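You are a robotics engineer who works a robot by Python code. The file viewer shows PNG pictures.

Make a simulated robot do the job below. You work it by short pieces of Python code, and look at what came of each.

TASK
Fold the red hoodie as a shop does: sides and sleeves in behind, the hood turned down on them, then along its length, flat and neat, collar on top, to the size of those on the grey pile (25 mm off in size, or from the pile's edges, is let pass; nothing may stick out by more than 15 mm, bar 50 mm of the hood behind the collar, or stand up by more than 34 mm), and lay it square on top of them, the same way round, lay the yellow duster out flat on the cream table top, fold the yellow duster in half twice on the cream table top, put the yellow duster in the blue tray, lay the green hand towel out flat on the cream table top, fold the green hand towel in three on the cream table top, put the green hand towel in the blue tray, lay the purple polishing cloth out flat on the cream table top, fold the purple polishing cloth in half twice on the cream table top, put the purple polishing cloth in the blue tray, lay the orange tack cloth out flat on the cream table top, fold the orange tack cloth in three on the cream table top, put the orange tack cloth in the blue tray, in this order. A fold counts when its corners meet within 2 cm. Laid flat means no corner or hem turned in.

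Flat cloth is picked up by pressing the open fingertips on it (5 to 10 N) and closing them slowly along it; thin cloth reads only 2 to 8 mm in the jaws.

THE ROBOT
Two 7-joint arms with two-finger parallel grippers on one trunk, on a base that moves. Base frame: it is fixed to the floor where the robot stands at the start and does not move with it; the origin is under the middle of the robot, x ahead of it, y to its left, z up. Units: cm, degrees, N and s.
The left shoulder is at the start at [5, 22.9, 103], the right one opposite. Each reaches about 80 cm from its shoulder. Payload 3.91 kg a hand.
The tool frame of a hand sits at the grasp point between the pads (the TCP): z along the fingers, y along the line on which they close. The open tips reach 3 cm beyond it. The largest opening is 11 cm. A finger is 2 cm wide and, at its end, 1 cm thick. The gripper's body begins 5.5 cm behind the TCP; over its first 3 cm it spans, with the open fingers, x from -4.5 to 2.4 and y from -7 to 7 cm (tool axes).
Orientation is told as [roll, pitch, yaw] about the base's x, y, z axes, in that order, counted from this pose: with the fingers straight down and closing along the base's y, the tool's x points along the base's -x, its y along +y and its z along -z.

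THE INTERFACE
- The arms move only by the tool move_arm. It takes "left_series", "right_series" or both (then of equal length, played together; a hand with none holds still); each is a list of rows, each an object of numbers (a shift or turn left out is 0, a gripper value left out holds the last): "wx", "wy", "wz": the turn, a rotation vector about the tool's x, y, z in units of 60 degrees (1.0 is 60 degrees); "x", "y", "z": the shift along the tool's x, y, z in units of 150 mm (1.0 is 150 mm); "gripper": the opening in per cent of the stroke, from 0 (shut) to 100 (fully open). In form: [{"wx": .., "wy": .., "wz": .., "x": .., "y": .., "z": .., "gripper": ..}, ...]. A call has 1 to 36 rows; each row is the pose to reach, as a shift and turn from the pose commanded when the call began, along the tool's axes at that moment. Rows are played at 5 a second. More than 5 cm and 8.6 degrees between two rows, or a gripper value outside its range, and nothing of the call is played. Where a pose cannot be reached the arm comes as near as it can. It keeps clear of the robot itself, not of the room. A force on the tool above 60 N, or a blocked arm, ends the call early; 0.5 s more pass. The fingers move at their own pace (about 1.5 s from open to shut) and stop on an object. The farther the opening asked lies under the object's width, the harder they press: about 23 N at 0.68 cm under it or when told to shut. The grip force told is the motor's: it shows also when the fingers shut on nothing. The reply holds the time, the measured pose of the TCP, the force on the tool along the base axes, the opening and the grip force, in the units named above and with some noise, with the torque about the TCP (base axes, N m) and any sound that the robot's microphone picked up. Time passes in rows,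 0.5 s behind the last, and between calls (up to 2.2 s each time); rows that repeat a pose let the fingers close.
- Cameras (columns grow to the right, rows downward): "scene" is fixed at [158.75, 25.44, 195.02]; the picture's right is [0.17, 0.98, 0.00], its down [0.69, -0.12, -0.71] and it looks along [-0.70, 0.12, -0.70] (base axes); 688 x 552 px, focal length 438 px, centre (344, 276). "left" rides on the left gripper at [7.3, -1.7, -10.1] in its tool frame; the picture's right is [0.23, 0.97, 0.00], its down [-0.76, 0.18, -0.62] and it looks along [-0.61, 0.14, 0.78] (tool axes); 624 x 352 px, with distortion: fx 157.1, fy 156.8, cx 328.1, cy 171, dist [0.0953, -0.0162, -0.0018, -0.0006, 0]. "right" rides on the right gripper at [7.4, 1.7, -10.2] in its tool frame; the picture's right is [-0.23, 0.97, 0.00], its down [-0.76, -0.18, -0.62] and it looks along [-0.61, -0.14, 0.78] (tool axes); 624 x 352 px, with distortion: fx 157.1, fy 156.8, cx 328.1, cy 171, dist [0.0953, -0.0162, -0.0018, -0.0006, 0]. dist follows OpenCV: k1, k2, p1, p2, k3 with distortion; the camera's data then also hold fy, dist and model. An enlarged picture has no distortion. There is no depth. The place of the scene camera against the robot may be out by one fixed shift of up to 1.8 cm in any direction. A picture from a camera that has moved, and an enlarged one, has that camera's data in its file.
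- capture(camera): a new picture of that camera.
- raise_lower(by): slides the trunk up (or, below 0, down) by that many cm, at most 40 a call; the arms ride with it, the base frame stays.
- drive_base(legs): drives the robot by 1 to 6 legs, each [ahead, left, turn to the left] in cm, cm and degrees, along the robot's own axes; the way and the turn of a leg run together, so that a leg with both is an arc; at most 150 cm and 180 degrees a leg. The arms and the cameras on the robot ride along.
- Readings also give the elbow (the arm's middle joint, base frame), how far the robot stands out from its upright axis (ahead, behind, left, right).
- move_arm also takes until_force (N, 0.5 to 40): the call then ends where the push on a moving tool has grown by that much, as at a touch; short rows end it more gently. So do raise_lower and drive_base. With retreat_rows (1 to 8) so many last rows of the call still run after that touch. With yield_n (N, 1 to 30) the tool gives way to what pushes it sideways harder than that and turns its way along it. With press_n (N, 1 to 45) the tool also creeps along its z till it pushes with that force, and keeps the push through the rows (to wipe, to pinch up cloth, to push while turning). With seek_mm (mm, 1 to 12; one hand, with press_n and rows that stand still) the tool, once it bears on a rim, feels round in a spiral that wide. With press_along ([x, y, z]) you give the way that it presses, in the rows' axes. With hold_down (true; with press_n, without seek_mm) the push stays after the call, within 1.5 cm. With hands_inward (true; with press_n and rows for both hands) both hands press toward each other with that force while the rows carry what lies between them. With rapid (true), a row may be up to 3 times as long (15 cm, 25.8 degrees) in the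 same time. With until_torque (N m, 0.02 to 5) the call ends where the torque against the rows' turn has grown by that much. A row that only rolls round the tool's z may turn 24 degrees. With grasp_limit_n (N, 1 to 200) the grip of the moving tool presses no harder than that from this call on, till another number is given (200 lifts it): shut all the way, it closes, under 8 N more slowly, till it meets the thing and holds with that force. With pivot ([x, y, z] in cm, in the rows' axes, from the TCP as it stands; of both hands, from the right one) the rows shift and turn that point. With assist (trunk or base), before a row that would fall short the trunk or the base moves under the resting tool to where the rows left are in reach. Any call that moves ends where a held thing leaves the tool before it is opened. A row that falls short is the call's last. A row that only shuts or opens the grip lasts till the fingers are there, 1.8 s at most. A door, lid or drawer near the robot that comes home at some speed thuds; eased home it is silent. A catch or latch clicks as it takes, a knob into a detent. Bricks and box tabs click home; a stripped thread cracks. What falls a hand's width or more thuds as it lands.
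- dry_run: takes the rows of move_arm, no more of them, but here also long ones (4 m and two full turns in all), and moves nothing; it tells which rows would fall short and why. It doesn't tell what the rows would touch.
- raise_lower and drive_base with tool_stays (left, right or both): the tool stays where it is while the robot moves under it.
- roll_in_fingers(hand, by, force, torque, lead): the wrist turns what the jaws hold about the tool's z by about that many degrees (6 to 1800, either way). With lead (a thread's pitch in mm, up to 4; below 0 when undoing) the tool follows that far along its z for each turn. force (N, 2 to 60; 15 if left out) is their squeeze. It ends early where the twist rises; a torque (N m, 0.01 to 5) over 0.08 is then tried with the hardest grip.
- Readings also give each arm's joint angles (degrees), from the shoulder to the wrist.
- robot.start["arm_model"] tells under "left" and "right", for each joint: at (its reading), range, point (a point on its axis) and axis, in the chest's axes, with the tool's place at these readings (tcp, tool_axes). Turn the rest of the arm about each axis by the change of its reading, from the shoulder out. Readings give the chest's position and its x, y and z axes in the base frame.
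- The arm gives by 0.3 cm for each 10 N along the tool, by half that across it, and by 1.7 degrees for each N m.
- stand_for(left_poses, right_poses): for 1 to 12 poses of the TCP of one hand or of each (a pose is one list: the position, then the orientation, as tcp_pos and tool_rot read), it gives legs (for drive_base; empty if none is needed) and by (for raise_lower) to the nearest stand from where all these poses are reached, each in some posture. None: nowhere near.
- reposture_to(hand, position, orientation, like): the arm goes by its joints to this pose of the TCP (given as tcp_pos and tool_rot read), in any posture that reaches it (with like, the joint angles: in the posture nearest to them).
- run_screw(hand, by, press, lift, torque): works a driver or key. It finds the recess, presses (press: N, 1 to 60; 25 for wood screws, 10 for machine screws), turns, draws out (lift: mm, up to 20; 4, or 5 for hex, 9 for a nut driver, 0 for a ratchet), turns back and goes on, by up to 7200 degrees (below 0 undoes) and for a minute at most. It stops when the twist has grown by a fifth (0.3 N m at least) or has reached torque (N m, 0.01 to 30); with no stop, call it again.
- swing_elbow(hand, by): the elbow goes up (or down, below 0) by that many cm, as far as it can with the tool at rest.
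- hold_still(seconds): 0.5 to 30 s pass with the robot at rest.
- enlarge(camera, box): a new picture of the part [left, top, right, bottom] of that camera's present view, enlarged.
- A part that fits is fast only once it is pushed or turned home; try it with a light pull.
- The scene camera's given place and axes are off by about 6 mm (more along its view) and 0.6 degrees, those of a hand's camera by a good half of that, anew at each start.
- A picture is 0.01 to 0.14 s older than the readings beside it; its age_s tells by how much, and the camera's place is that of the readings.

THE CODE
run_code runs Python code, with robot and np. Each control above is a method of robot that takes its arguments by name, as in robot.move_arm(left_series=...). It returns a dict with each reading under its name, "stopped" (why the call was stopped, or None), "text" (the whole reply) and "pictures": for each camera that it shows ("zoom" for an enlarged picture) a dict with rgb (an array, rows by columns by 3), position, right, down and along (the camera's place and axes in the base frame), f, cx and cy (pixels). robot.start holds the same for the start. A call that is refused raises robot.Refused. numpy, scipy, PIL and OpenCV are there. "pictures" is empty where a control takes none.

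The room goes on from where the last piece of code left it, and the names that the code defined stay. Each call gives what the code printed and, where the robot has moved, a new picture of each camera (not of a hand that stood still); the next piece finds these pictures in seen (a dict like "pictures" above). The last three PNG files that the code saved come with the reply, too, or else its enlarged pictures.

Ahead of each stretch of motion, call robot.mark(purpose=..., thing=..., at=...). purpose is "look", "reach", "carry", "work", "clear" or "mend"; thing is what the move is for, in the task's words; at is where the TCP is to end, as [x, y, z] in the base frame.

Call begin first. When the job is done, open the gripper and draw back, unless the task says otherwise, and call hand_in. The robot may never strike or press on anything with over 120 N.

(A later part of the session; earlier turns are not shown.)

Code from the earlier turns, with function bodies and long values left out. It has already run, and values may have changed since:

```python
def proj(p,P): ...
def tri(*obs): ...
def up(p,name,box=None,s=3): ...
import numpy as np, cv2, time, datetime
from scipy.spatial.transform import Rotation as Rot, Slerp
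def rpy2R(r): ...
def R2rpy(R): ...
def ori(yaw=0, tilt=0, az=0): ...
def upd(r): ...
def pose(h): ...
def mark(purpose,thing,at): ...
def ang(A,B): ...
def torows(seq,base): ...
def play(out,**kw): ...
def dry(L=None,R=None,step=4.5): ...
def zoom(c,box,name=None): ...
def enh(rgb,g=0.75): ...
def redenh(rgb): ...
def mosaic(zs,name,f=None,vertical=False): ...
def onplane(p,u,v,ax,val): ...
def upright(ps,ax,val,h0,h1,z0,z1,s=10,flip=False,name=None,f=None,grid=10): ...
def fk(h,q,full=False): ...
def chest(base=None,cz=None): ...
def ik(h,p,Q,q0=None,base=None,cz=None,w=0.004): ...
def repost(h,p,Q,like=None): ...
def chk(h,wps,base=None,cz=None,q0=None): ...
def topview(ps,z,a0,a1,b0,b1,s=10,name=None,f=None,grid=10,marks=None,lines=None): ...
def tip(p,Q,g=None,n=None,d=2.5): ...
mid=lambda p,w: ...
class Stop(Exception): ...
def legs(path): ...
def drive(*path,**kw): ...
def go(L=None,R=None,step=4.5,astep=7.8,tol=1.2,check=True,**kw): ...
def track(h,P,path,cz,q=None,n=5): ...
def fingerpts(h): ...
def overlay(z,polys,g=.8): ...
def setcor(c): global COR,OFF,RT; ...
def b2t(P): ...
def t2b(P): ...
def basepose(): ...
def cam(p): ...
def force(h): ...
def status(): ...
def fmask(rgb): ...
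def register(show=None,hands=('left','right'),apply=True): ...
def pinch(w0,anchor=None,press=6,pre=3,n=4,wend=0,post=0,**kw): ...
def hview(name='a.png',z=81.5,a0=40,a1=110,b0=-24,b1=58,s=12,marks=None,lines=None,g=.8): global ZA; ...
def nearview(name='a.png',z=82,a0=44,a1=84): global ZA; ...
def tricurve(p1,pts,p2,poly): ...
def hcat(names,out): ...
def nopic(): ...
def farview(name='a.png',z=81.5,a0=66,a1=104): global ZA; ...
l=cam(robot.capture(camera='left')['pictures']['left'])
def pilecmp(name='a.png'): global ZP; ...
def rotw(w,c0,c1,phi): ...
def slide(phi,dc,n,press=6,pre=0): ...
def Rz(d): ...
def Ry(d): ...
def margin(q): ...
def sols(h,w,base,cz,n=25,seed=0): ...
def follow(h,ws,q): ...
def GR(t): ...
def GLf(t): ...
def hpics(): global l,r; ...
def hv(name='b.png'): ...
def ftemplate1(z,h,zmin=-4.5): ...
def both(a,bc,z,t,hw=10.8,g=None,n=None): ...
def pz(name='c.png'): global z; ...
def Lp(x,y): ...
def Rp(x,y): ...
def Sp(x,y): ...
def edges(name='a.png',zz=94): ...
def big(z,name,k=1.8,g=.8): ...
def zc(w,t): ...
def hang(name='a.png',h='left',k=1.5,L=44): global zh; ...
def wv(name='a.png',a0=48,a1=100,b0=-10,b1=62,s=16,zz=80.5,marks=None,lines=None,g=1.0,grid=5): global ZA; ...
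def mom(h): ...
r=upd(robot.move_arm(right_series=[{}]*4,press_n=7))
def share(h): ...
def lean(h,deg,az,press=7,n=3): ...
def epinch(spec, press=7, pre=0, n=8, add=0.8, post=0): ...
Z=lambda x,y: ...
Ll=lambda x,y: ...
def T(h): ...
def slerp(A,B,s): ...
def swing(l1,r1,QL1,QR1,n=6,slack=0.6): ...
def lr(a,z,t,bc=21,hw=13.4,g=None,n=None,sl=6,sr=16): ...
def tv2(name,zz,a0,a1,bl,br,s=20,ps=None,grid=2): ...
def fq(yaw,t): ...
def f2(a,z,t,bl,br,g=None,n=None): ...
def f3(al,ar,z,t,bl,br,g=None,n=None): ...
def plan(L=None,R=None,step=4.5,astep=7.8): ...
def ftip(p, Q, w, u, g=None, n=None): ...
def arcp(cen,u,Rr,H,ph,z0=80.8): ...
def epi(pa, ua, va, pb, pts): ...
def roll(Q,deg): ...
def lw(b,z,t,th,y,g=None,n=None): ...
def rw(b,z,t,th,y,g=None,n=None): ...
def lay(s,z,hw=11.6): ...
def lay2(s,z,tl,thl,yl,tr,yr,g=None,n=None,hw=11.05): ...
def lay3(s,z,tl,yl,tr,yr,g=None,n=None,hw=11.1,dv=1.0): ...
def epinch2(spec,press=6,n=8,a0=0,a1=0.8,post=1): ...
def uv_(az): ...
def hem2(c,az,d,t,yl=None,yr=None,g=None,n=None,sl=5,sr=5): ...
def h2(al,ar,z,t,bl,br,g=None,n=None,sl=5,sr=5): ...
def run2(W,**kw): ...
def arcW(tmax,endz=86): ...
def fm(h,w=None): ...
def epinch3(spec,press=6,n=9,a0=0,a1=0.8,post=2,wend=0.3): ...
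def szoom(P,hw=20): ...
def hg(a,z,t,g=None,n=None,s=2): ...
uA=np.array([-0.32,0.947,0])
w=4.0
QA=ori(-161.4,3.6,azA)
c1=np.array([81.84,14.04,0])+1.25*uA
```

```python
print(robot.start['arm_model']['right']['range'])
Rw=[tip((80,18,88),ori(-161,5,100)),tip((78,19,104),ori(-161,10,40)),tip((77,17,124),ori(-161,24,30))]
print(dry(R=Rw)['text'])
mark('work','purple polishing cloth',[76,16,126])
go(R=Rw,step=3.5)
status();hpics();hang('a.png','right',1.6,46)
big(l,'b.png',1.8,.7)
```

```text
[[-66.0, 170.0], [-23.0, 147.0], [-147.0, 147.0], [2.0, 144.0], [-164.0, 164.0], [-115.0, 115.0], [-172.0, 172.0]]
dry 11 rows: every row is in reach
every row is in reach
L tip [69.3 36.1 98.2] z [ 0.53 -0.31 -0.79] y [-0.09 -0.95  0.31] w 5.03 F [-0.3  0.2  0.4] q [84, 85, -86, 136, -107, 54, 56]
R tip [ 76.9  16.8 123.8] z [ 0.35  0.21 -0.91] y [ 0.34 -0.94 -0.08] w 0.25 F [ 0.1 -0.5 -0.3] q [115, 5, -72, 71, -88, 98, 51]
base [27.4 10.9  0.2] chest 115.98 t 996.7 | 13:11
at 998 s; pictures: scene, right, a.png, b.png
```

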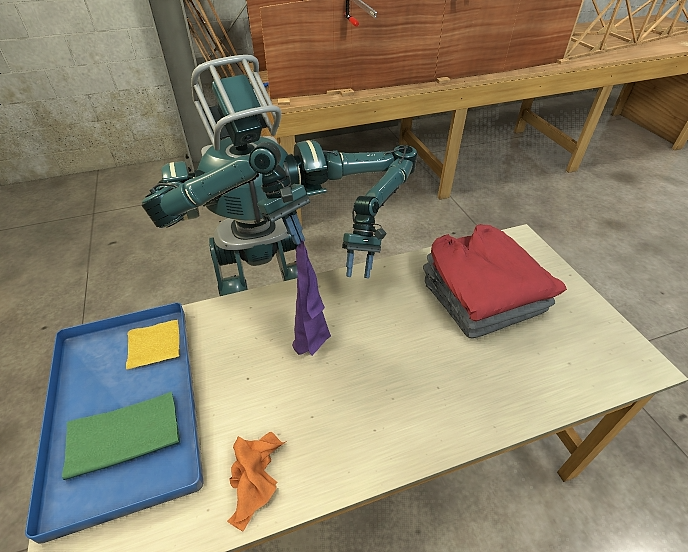

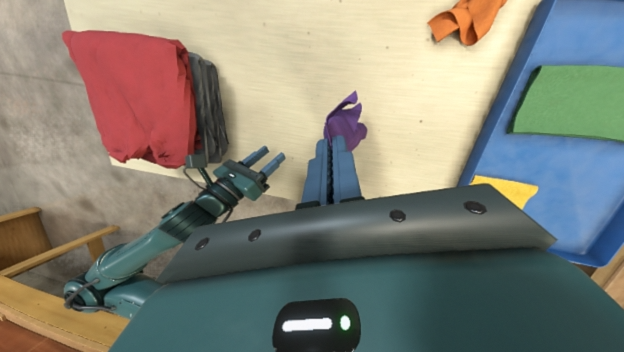

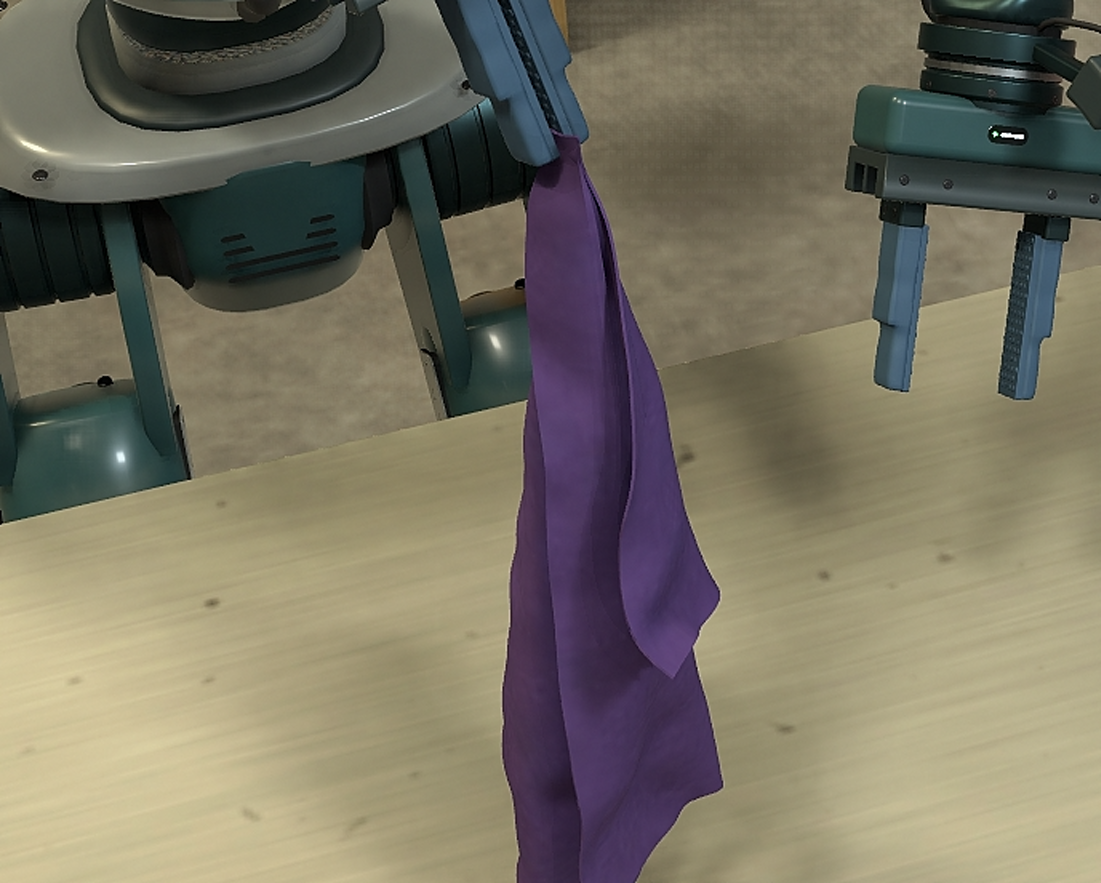

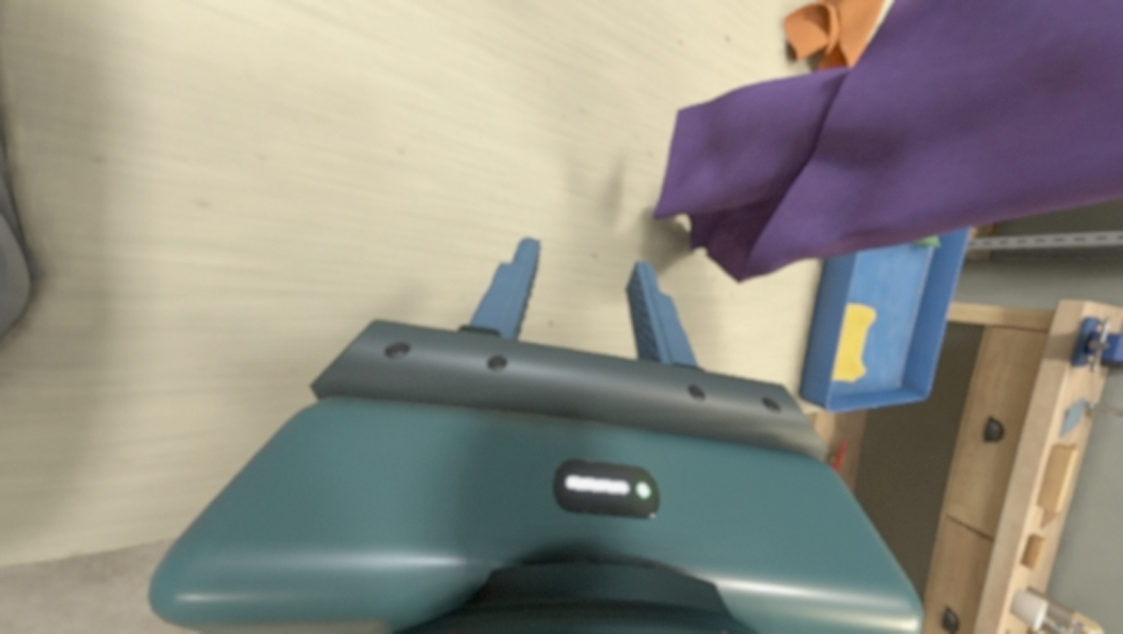

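```python
zh=zoom('scene',[240,235,395,360]);big(zh,'a.png',1.7,.65)
zl=zoom('left',[340,0,624,190]);big(zl,'b.png',1.8,.6)
zr=zoom('right',[290,80,400,165]);big(zr,'c.png',1.8,.6)
```

```text
at 1001 s; pictures: a.png, b.png, c.png
```

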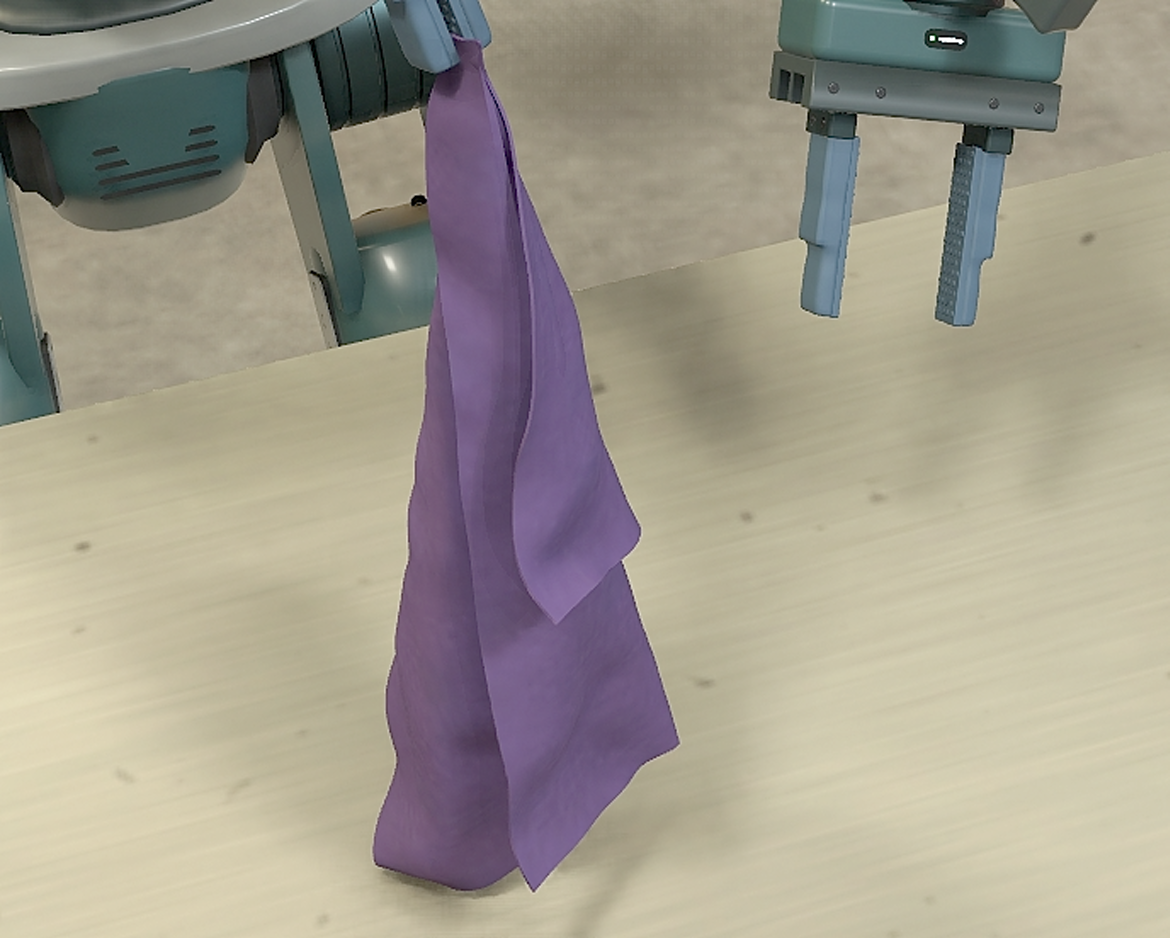

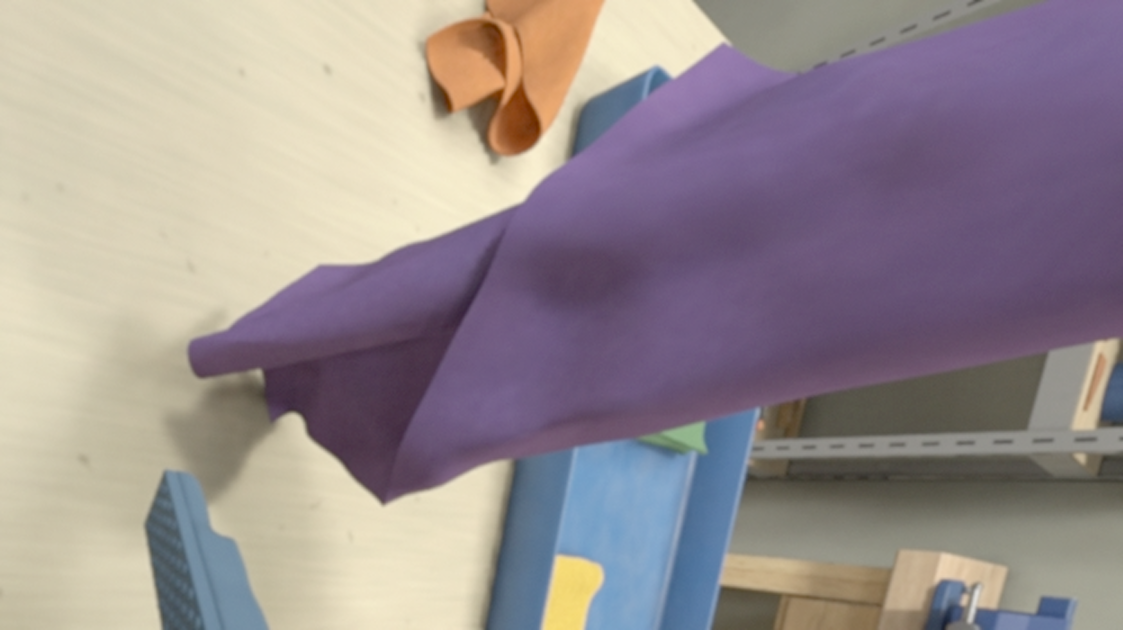

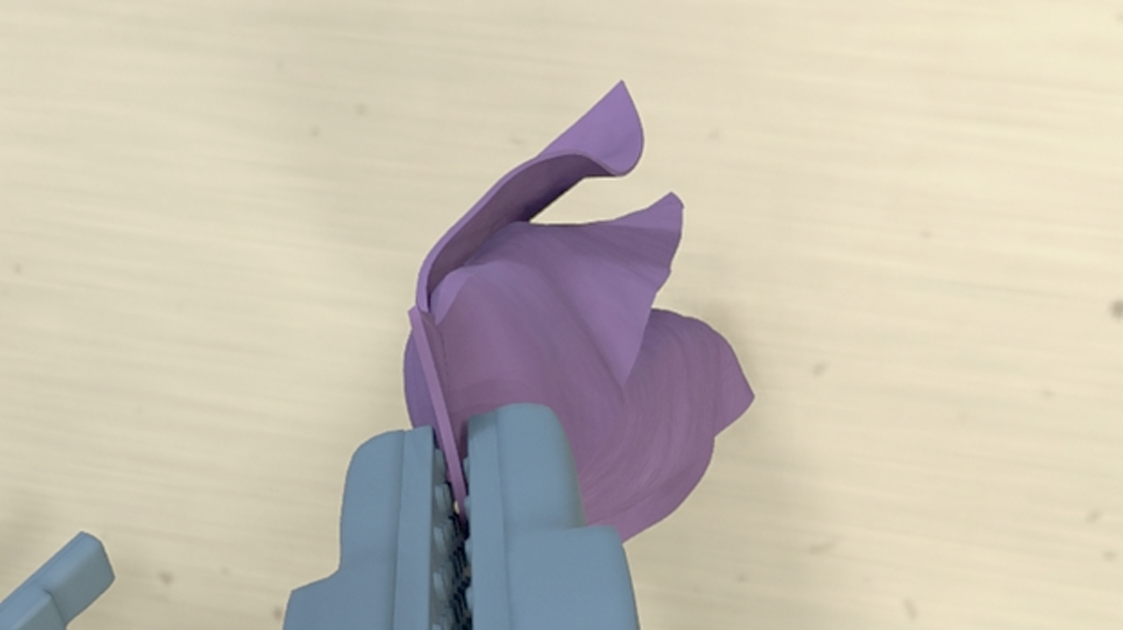

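```python
zh=zoom('scene',[240,235,395,360]);zl2=zoom('left',[340,0,624,190]);zr2=zoom('right',[290,80,400,165])
P_,e=tri((zh,557/1.7,623/1.7),(zl,724/1.8,44/1.8),(zr,622/1.8,81/1.8));print('P',P_,e,np.linalg.norm(P_-T('right')))
Q_,e=tri((zh,533/1.7,890/1.7),(zl,320/1.8,266/1.8),(zr,672/1.8,193/1.8));print('Q',Q_,e,np.linalg.norm(Q_-T('right')))
print('D',tri((zh,375/1.7,865/1.7),(zr,754/1.8,398/1.8)))
print('P fold',tri((zh,640/1.7,535/1.7),(zl,385/1.8,503/1.8)))
print('Q fold',tri((zh,679/1.7,742/1.7),(zl,192/1.8,360/1.8)))
big(zh,'a.png',1.7,.65);big(zr2,'c.png',1.8,.6);big(zl2,'b.png',1.8,.6)
```

```text
P [ 85.06760451  17.12125727 102.33169111] [0.53, 0.32, 0.56] 23.000980853640254
Q [84.19108885 15.44384352 85.53197863] [0.52, 0.24, 0.64] 39.01626573247984
D (array([76.92683864, 10.11432267, 80.66020236]), [0.59, 0.59])
P fold (array([71.98677038, 22.62249478, 94.88823424]), [2.69, 2.69])
Q fold (array([77.55701862, 23.67242406, 84.51159788]), [0.47, 0.47])
at 1001 s; pictures: a.png, c.png, b.png
```

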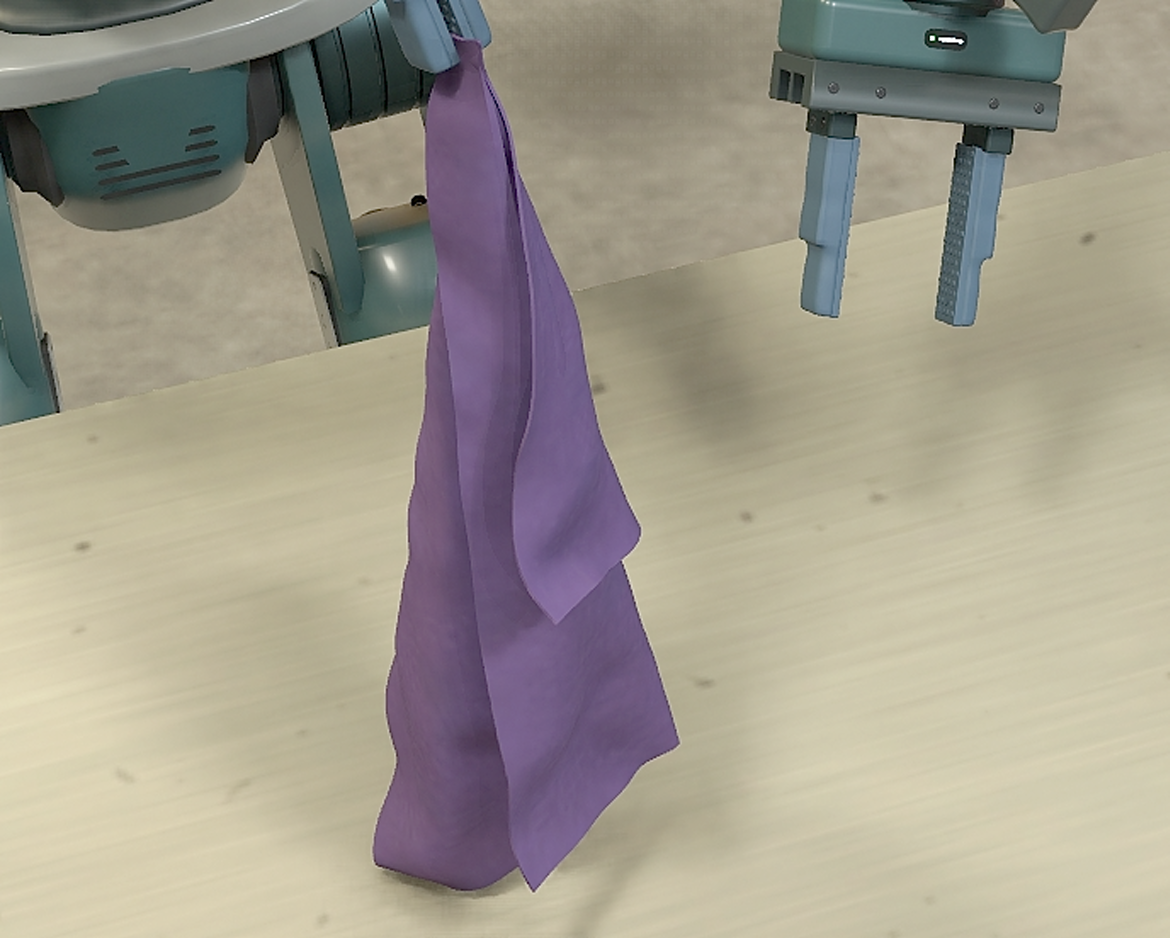

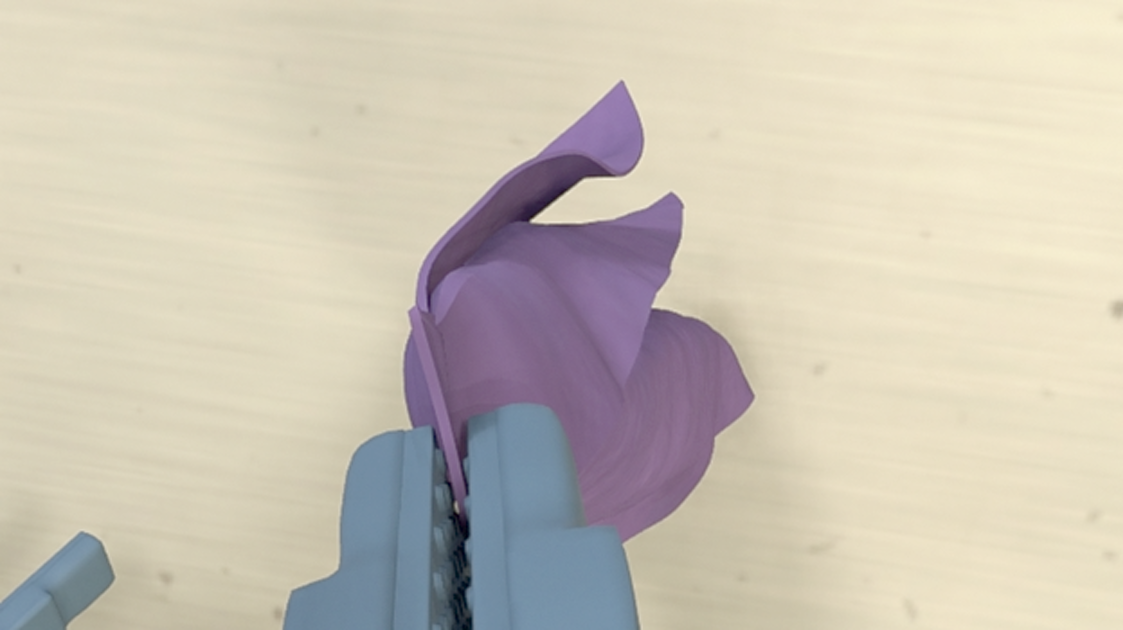

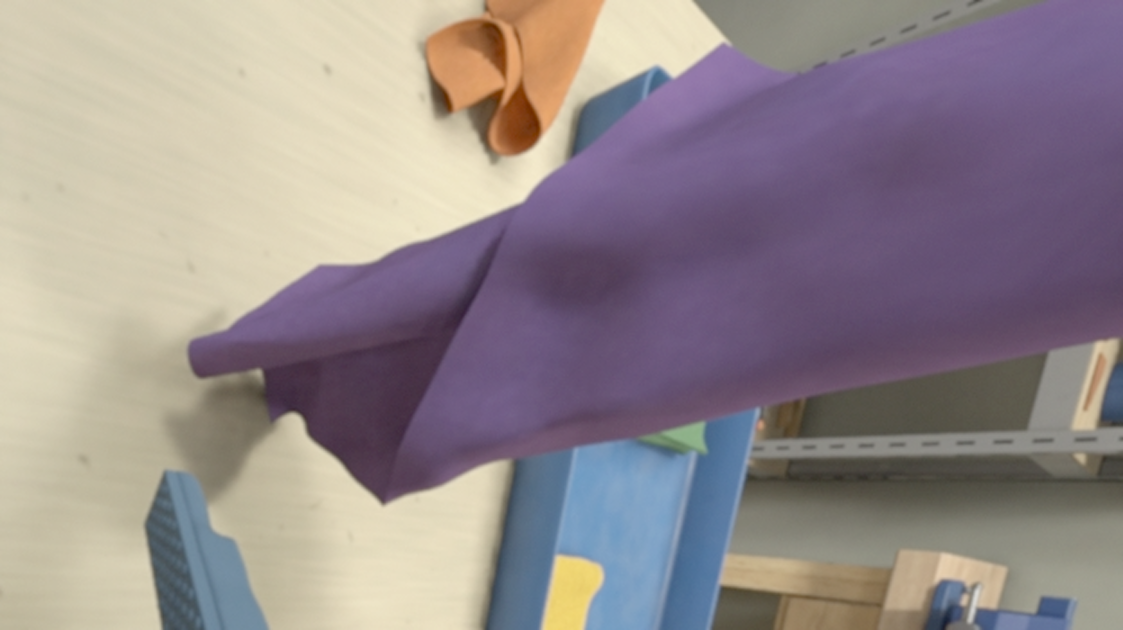

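```python
Rw=[tip((75,11,125),ori(-101,26,30)),tip((73,6,125.5),ori(-38,28,28))]
Lw=[tip((72,32,101),ori(128,52,-65),5),tip((72,26,104),ori(-282,82,-102),4)]
print(dry(L=Lw,R=Rw)['text']);chk('left',Lw);chk('right',Rw)
```

```text
dry 17 rows: every row is in reach
every row is in reach
l [ 71.  34. 103.] [ 75  80 -77 118 -62  46 -27] err 0.0 elbow [ 40.  64. 114.]
l [ 73.  28. 104.] [ 56  56 -58  88 -27  76 -85] err 0.0 elbow [ 49.  59. 106.]
r [ 74.  10. 127.] [114  16 -68  84 -87 101  -7] err 0.0 elbow [ 60. -19. 129.]
r [ 72.   5. 128.] [113  25 -64  94 -86 103 -69] err 0.0 elbow [ 59. -23. 128.]
at 1001 s; pictures: scene
```

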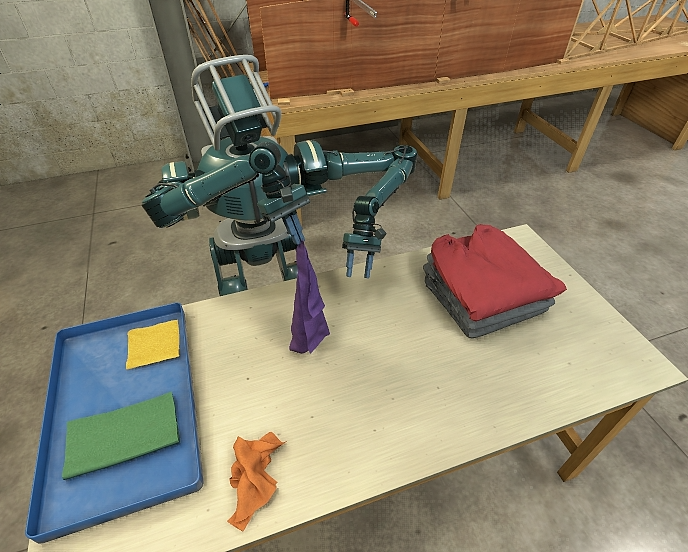

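```python
status()
mark('reach','purple polishing cloth',[72.5,28.4,104.3])
go(L=Lw,R=Rw,step=3.5,astep=6.5)
status();hpics()
zh=zoom('scene',[190,215,370,360]);big(zh,'a.png',1.7,.65)
big(l,'b.png',1.8,.65);big(r,'c.png',1.8,.65)
```

```text
L tip [69.3 36.1 98.2] z [ 0.53 -0.31 -0.79] y [-0.09 -0.95  0.31] w 5.03 F [-0.3  0.2  0.4] q [84, 85, -86, 136, -107, 54, 56]
R tip [ 76.9  16.8 123.8] z [ 0.35  0.21 -0.91] y [ 0.34 -0.94 -0.08] w 0.25 F [ 0.1 -0.5 -0.3] q [115, 5, -72, 71, -88, 98, 51]
base [27.4 10.9  0.2] chest 115.98 t 996.7 | 13:15
L tip [ 71.8  26.  103.7] z [-0.2  -0.97 -0.13] y [-0.98  0.2   0.  ] w 4.04 F [ 0.1 -0.6  0.5] q [69, 59, -77, 89, -17, 72, -93]
R tip [ 73.    5.9 125.3] z [ 0.42  0.22 -0.88] y [0.52 0.74 0.43] w 0.23 F [-0.7 -0.3 -0.4] q [115, 26, -67, 94, -84, 102, -69]
base [27.4 10.9  0.2] chest 115.92 t 1005.1 | 13:16
at 1006 s; pictures: scene, right, left, a.png, b.png, c.png
```

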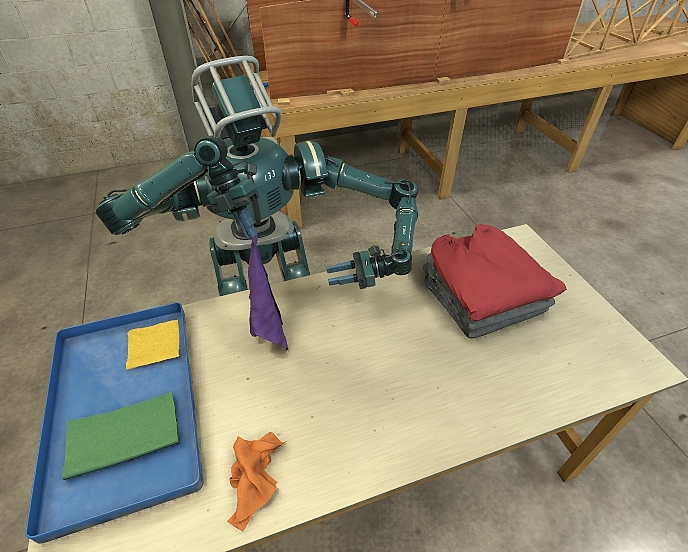

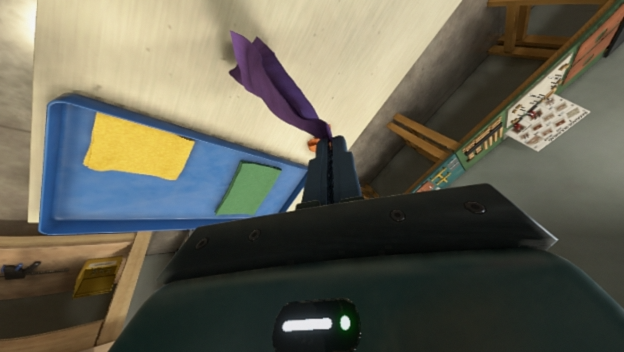

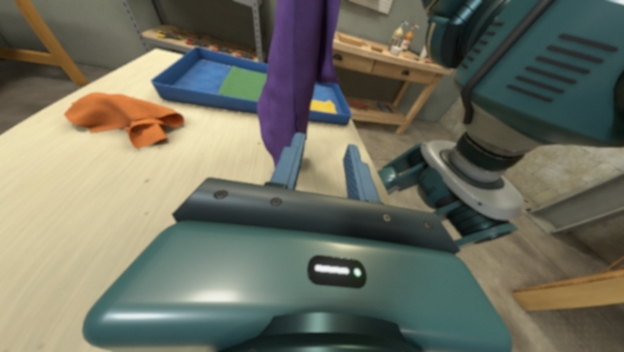

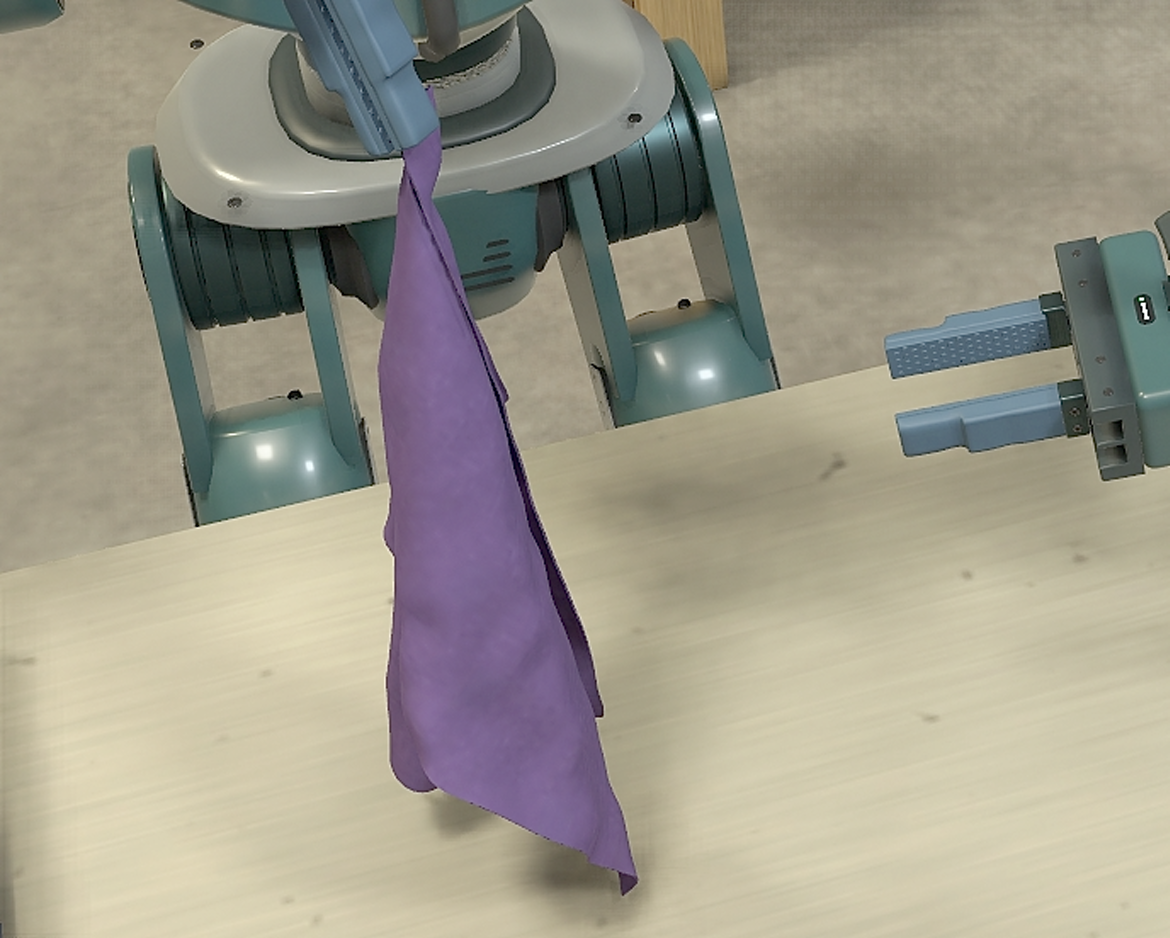

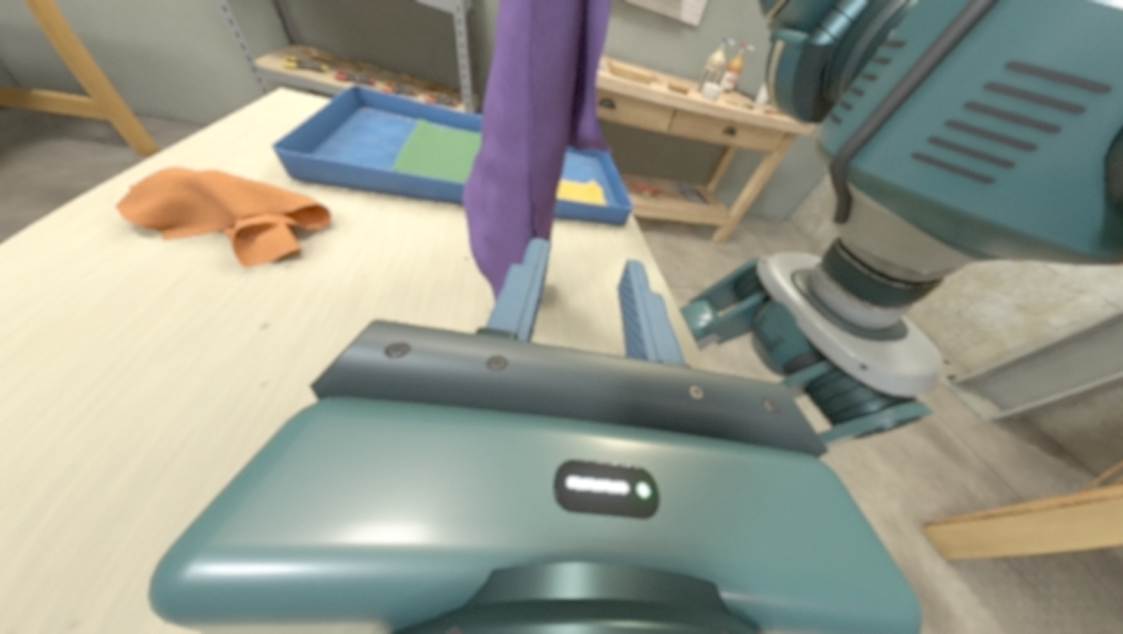

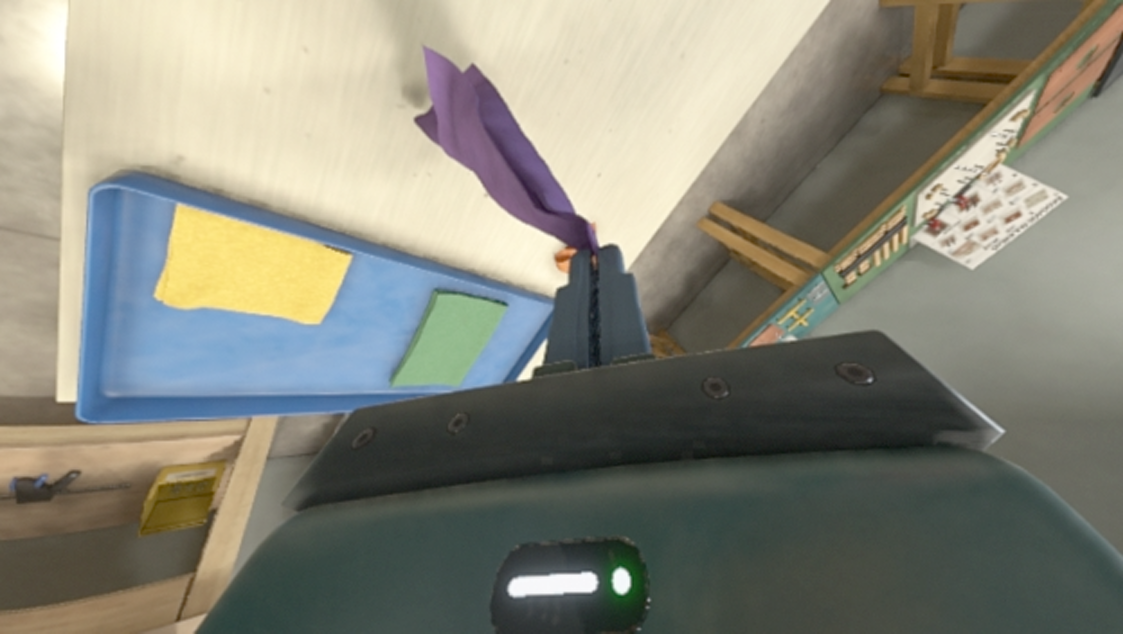

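```python
hpics()
zh=zoom('scene',[190,215,370,360]);big(zh,'a.png',1.7,.65)
zl=zoom('left',[200,0,420,180]);big(zl,'b.png',1.9,.55)
zr=zoom('right',[200,10,380,160]);big(zr,'c.png',1.9,.55)
```

```text
at 1009 s; pictures: a.png, b.png, c.png
```

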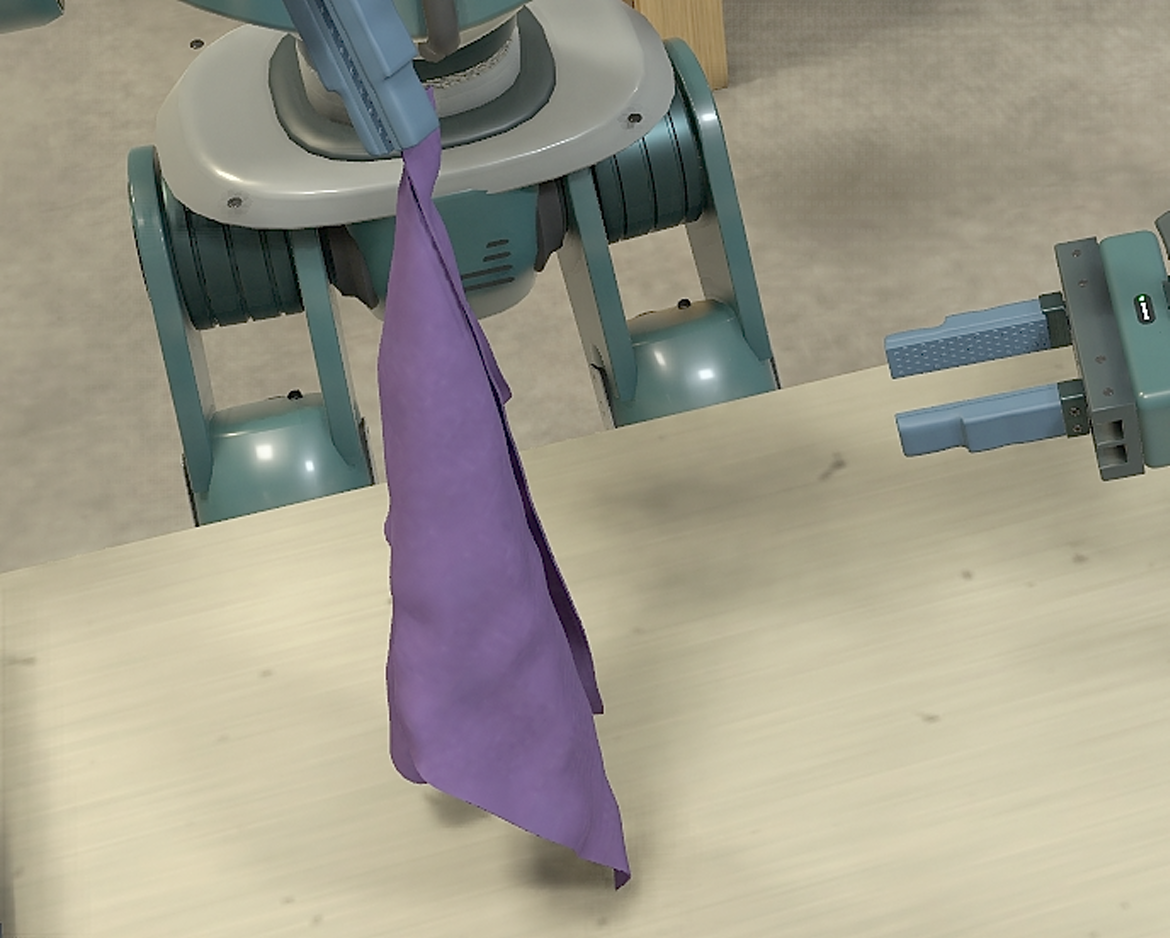

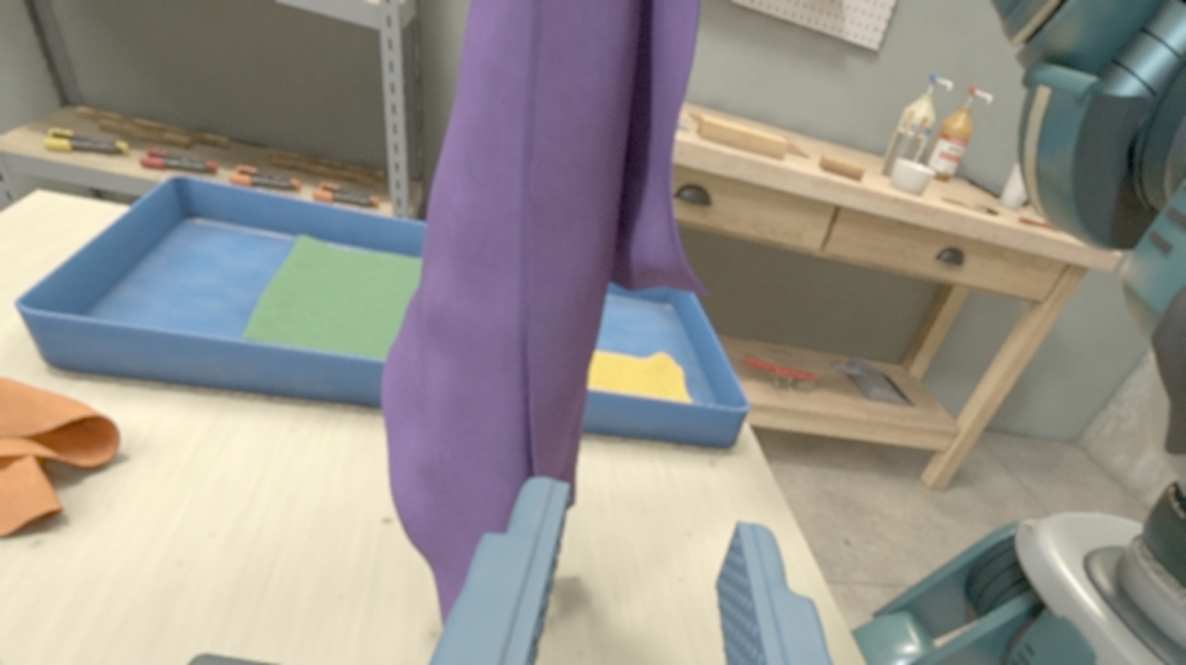

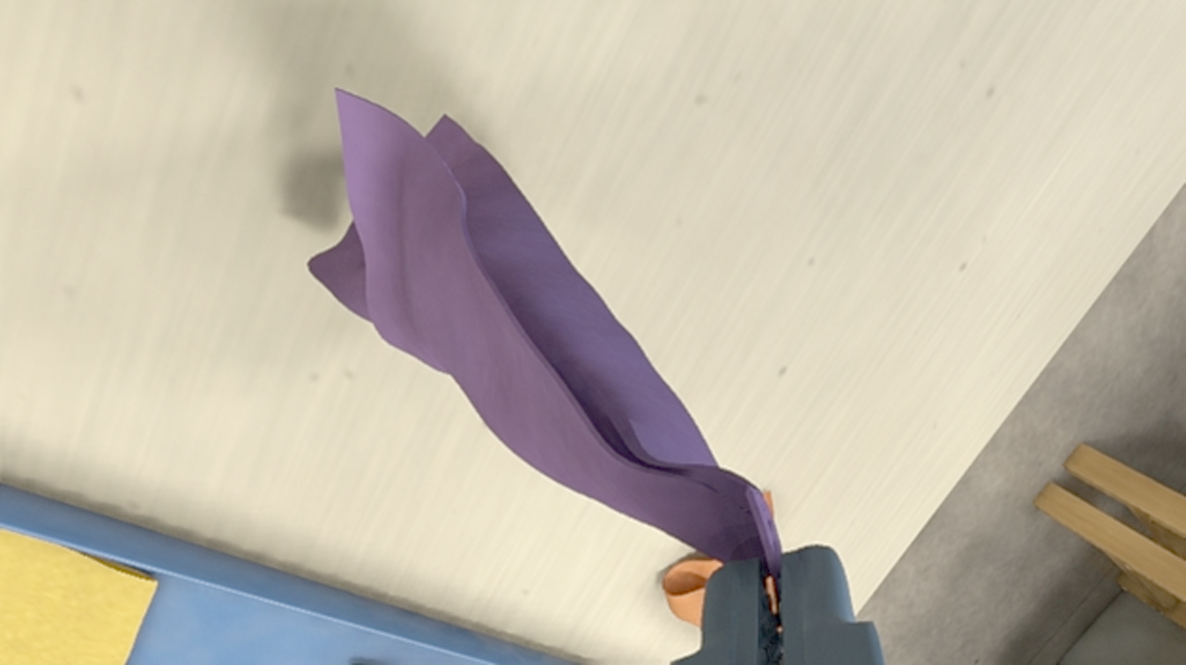

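```python
P_,e=tri((zl,706/1.9,293/1.9),(zr,336/1.9,89/1.9));print('P',P_,e,np.linalg.norm(P_-T('right')),proj(zh,P_)*1.7)
def epx(pa,ua,va,pb,pts,k):
    best=[]
    pts=np.array(pts,float);ss=np.linspace(0,len(pts)-1,200)
    for s in ss:
        i=min(int(s),len(pts)-2);q=pts[i]+(pts[i+1]-pts[i])*(s-i)
        X,e=tri((pa,ua,va),(pb,q[0]/k,q[1]/k));best.append((e[0],X,q))
    b=min(best,key=lambda t:t[0]);return b[1].round(1),b[0],b[2].round()
hem=[(336,89),(380,105),(425,137),(460,185),(468,240),(520,330),(600,435),(650,466)]
for px in[(690,262),(678,225),(672,170),(683,90),(697,5)]: print(px,epx(zl,px[0]/1.9,px[1]/1.9,zr,hem,1.9))
bot=[(336,89),(345,170),(360,240),(368,310),(385,340),(440,372)]
for px in[(680,289),(655,287),(630,289),(612,283)]: print(px,epx(zl,px[0]/1.9,px[1]/1.9,zr,bot,1.9))
print('Q',tri((zh,603/1.7,713/1.7),(zr,445/1.9,115/1.9)))
```

```text
P [ 66.49400675   8.5563094  103.56982711] [0.34, 0.34] 22.83982863054942 [501.73222566 409.47863523]
(690, 262) (array([ 68. ,   9.1, 104.8]), 0.01, array([409., 126.]))
(678, 225) (array([ 68.8,   8.9, 106. ]), 0.01, array([439., 156.]))
(672, 170) (array([ 69.4,   8.5, 107.6]), 0.01, array([461., 192.]))
(683, 90) (array([ 69.4,   7.7, 109.9]), 0.0, array([467., 233.]))
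(697, 5) (array([ 69.4,   7.5, 112. ]), 0.02, array([479., 260.]))
(680, 289) (array([ 67.4,   6.4, 102.9]), 0.0, array([348., 186.]))
(655, 287) (array([ 68.3,   5.2, 102.4]), 0.0, array([359., 235.]))
(630, 289) (array([ 69.2,   3.7, 101.6]), 0.0, array([365., 285.]))
(612, 283) (array([ 69.9,   2.7, 101.4]), 0.0, array([374., 320.]))
Q (array([71.94394325, 10.44999743, 87.28061564]), [0.08, 0.08])
at 1009 s; pictures: none, as the robot has not moved
```

```python
az=-68
QP=ori(az-180,82,az);QP=Rot.from_rotvec(QP[:,2]*np.radians(0)).as_matrix()@QP
nrm=np.array([0.58,0.53,-0.62])
for rl in(-20,20):
    Qx=Rot.from_rotvec(QP[:,2]*np.radians(rl)).as_matrix()@QP;print(rl,Qx[:,1].round(2),abs(Qx[:,1]@nrm))
rl=max((-20,20),key=lambda x:abs((Rot.from_rotvec(QP[:,2]*np.radians(x)).as_matrix()@QP)[:,1]@nrm))
QP=Rot.from_rotvec(QP[:,2]*np.radians(rl)).as_matrix()@QP
G=np.array([68.1,7.3,104.1])
Lw=[tip(G-5.5*QP[:,2],QP,3.6),tip(G,QP,3.6)]
print(dry(L=Lw)['text']);chk('left',Lw)
go(L=Lw[:1],step=3.5,astep=6.5)
status();hpics()
zl=zoom('left',[250,40,410,180]);big(zl,'b.png',1.9,.55)
zr=zoom('right',[180,0,330,110]);big(zr,'c.png',1.9,.55)
```

```text
-20 [-0.85 -0.4   0.34] 0.9149409816837505
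20 [-0.89 -0.31 -0.34] 0.46886565138673414
dry 8 rows: every row is in reach
every row is in reach
l [ 65.  15. 105.] [ 75  62 -93 135  -1  -7 -84] err 0.0 elbow [ 48.  60. 112.]
l [ 67.  10. 104.] [ 75  50 -93 129  -1 -13 -84] err 0.0 elbow [ 53.  56. 110.]
L tip [ 66.2  12.4 104.8] z [ 0.37 -0.92 -0.14] y [-0.85 -0.4   0.33] w 3.62 F [ 0.4 -0.8 -0.4] q [82, 62, -101, 135, -23, -7, -61]
R tip [ 73.    6.  125.3] z [ 0.41  0.22 -0.88] y [0.52 0.74 0.43] w 0.23 F [ 0.1  0.5 -0.5] q [115, 26, -67, 94, -84, 101, -69]
base [27.4 10.9  0.2] chest 115.92 t 1011.2 | 13:17
at 1011 s; pictures: scene, left, b.png, c.png
```

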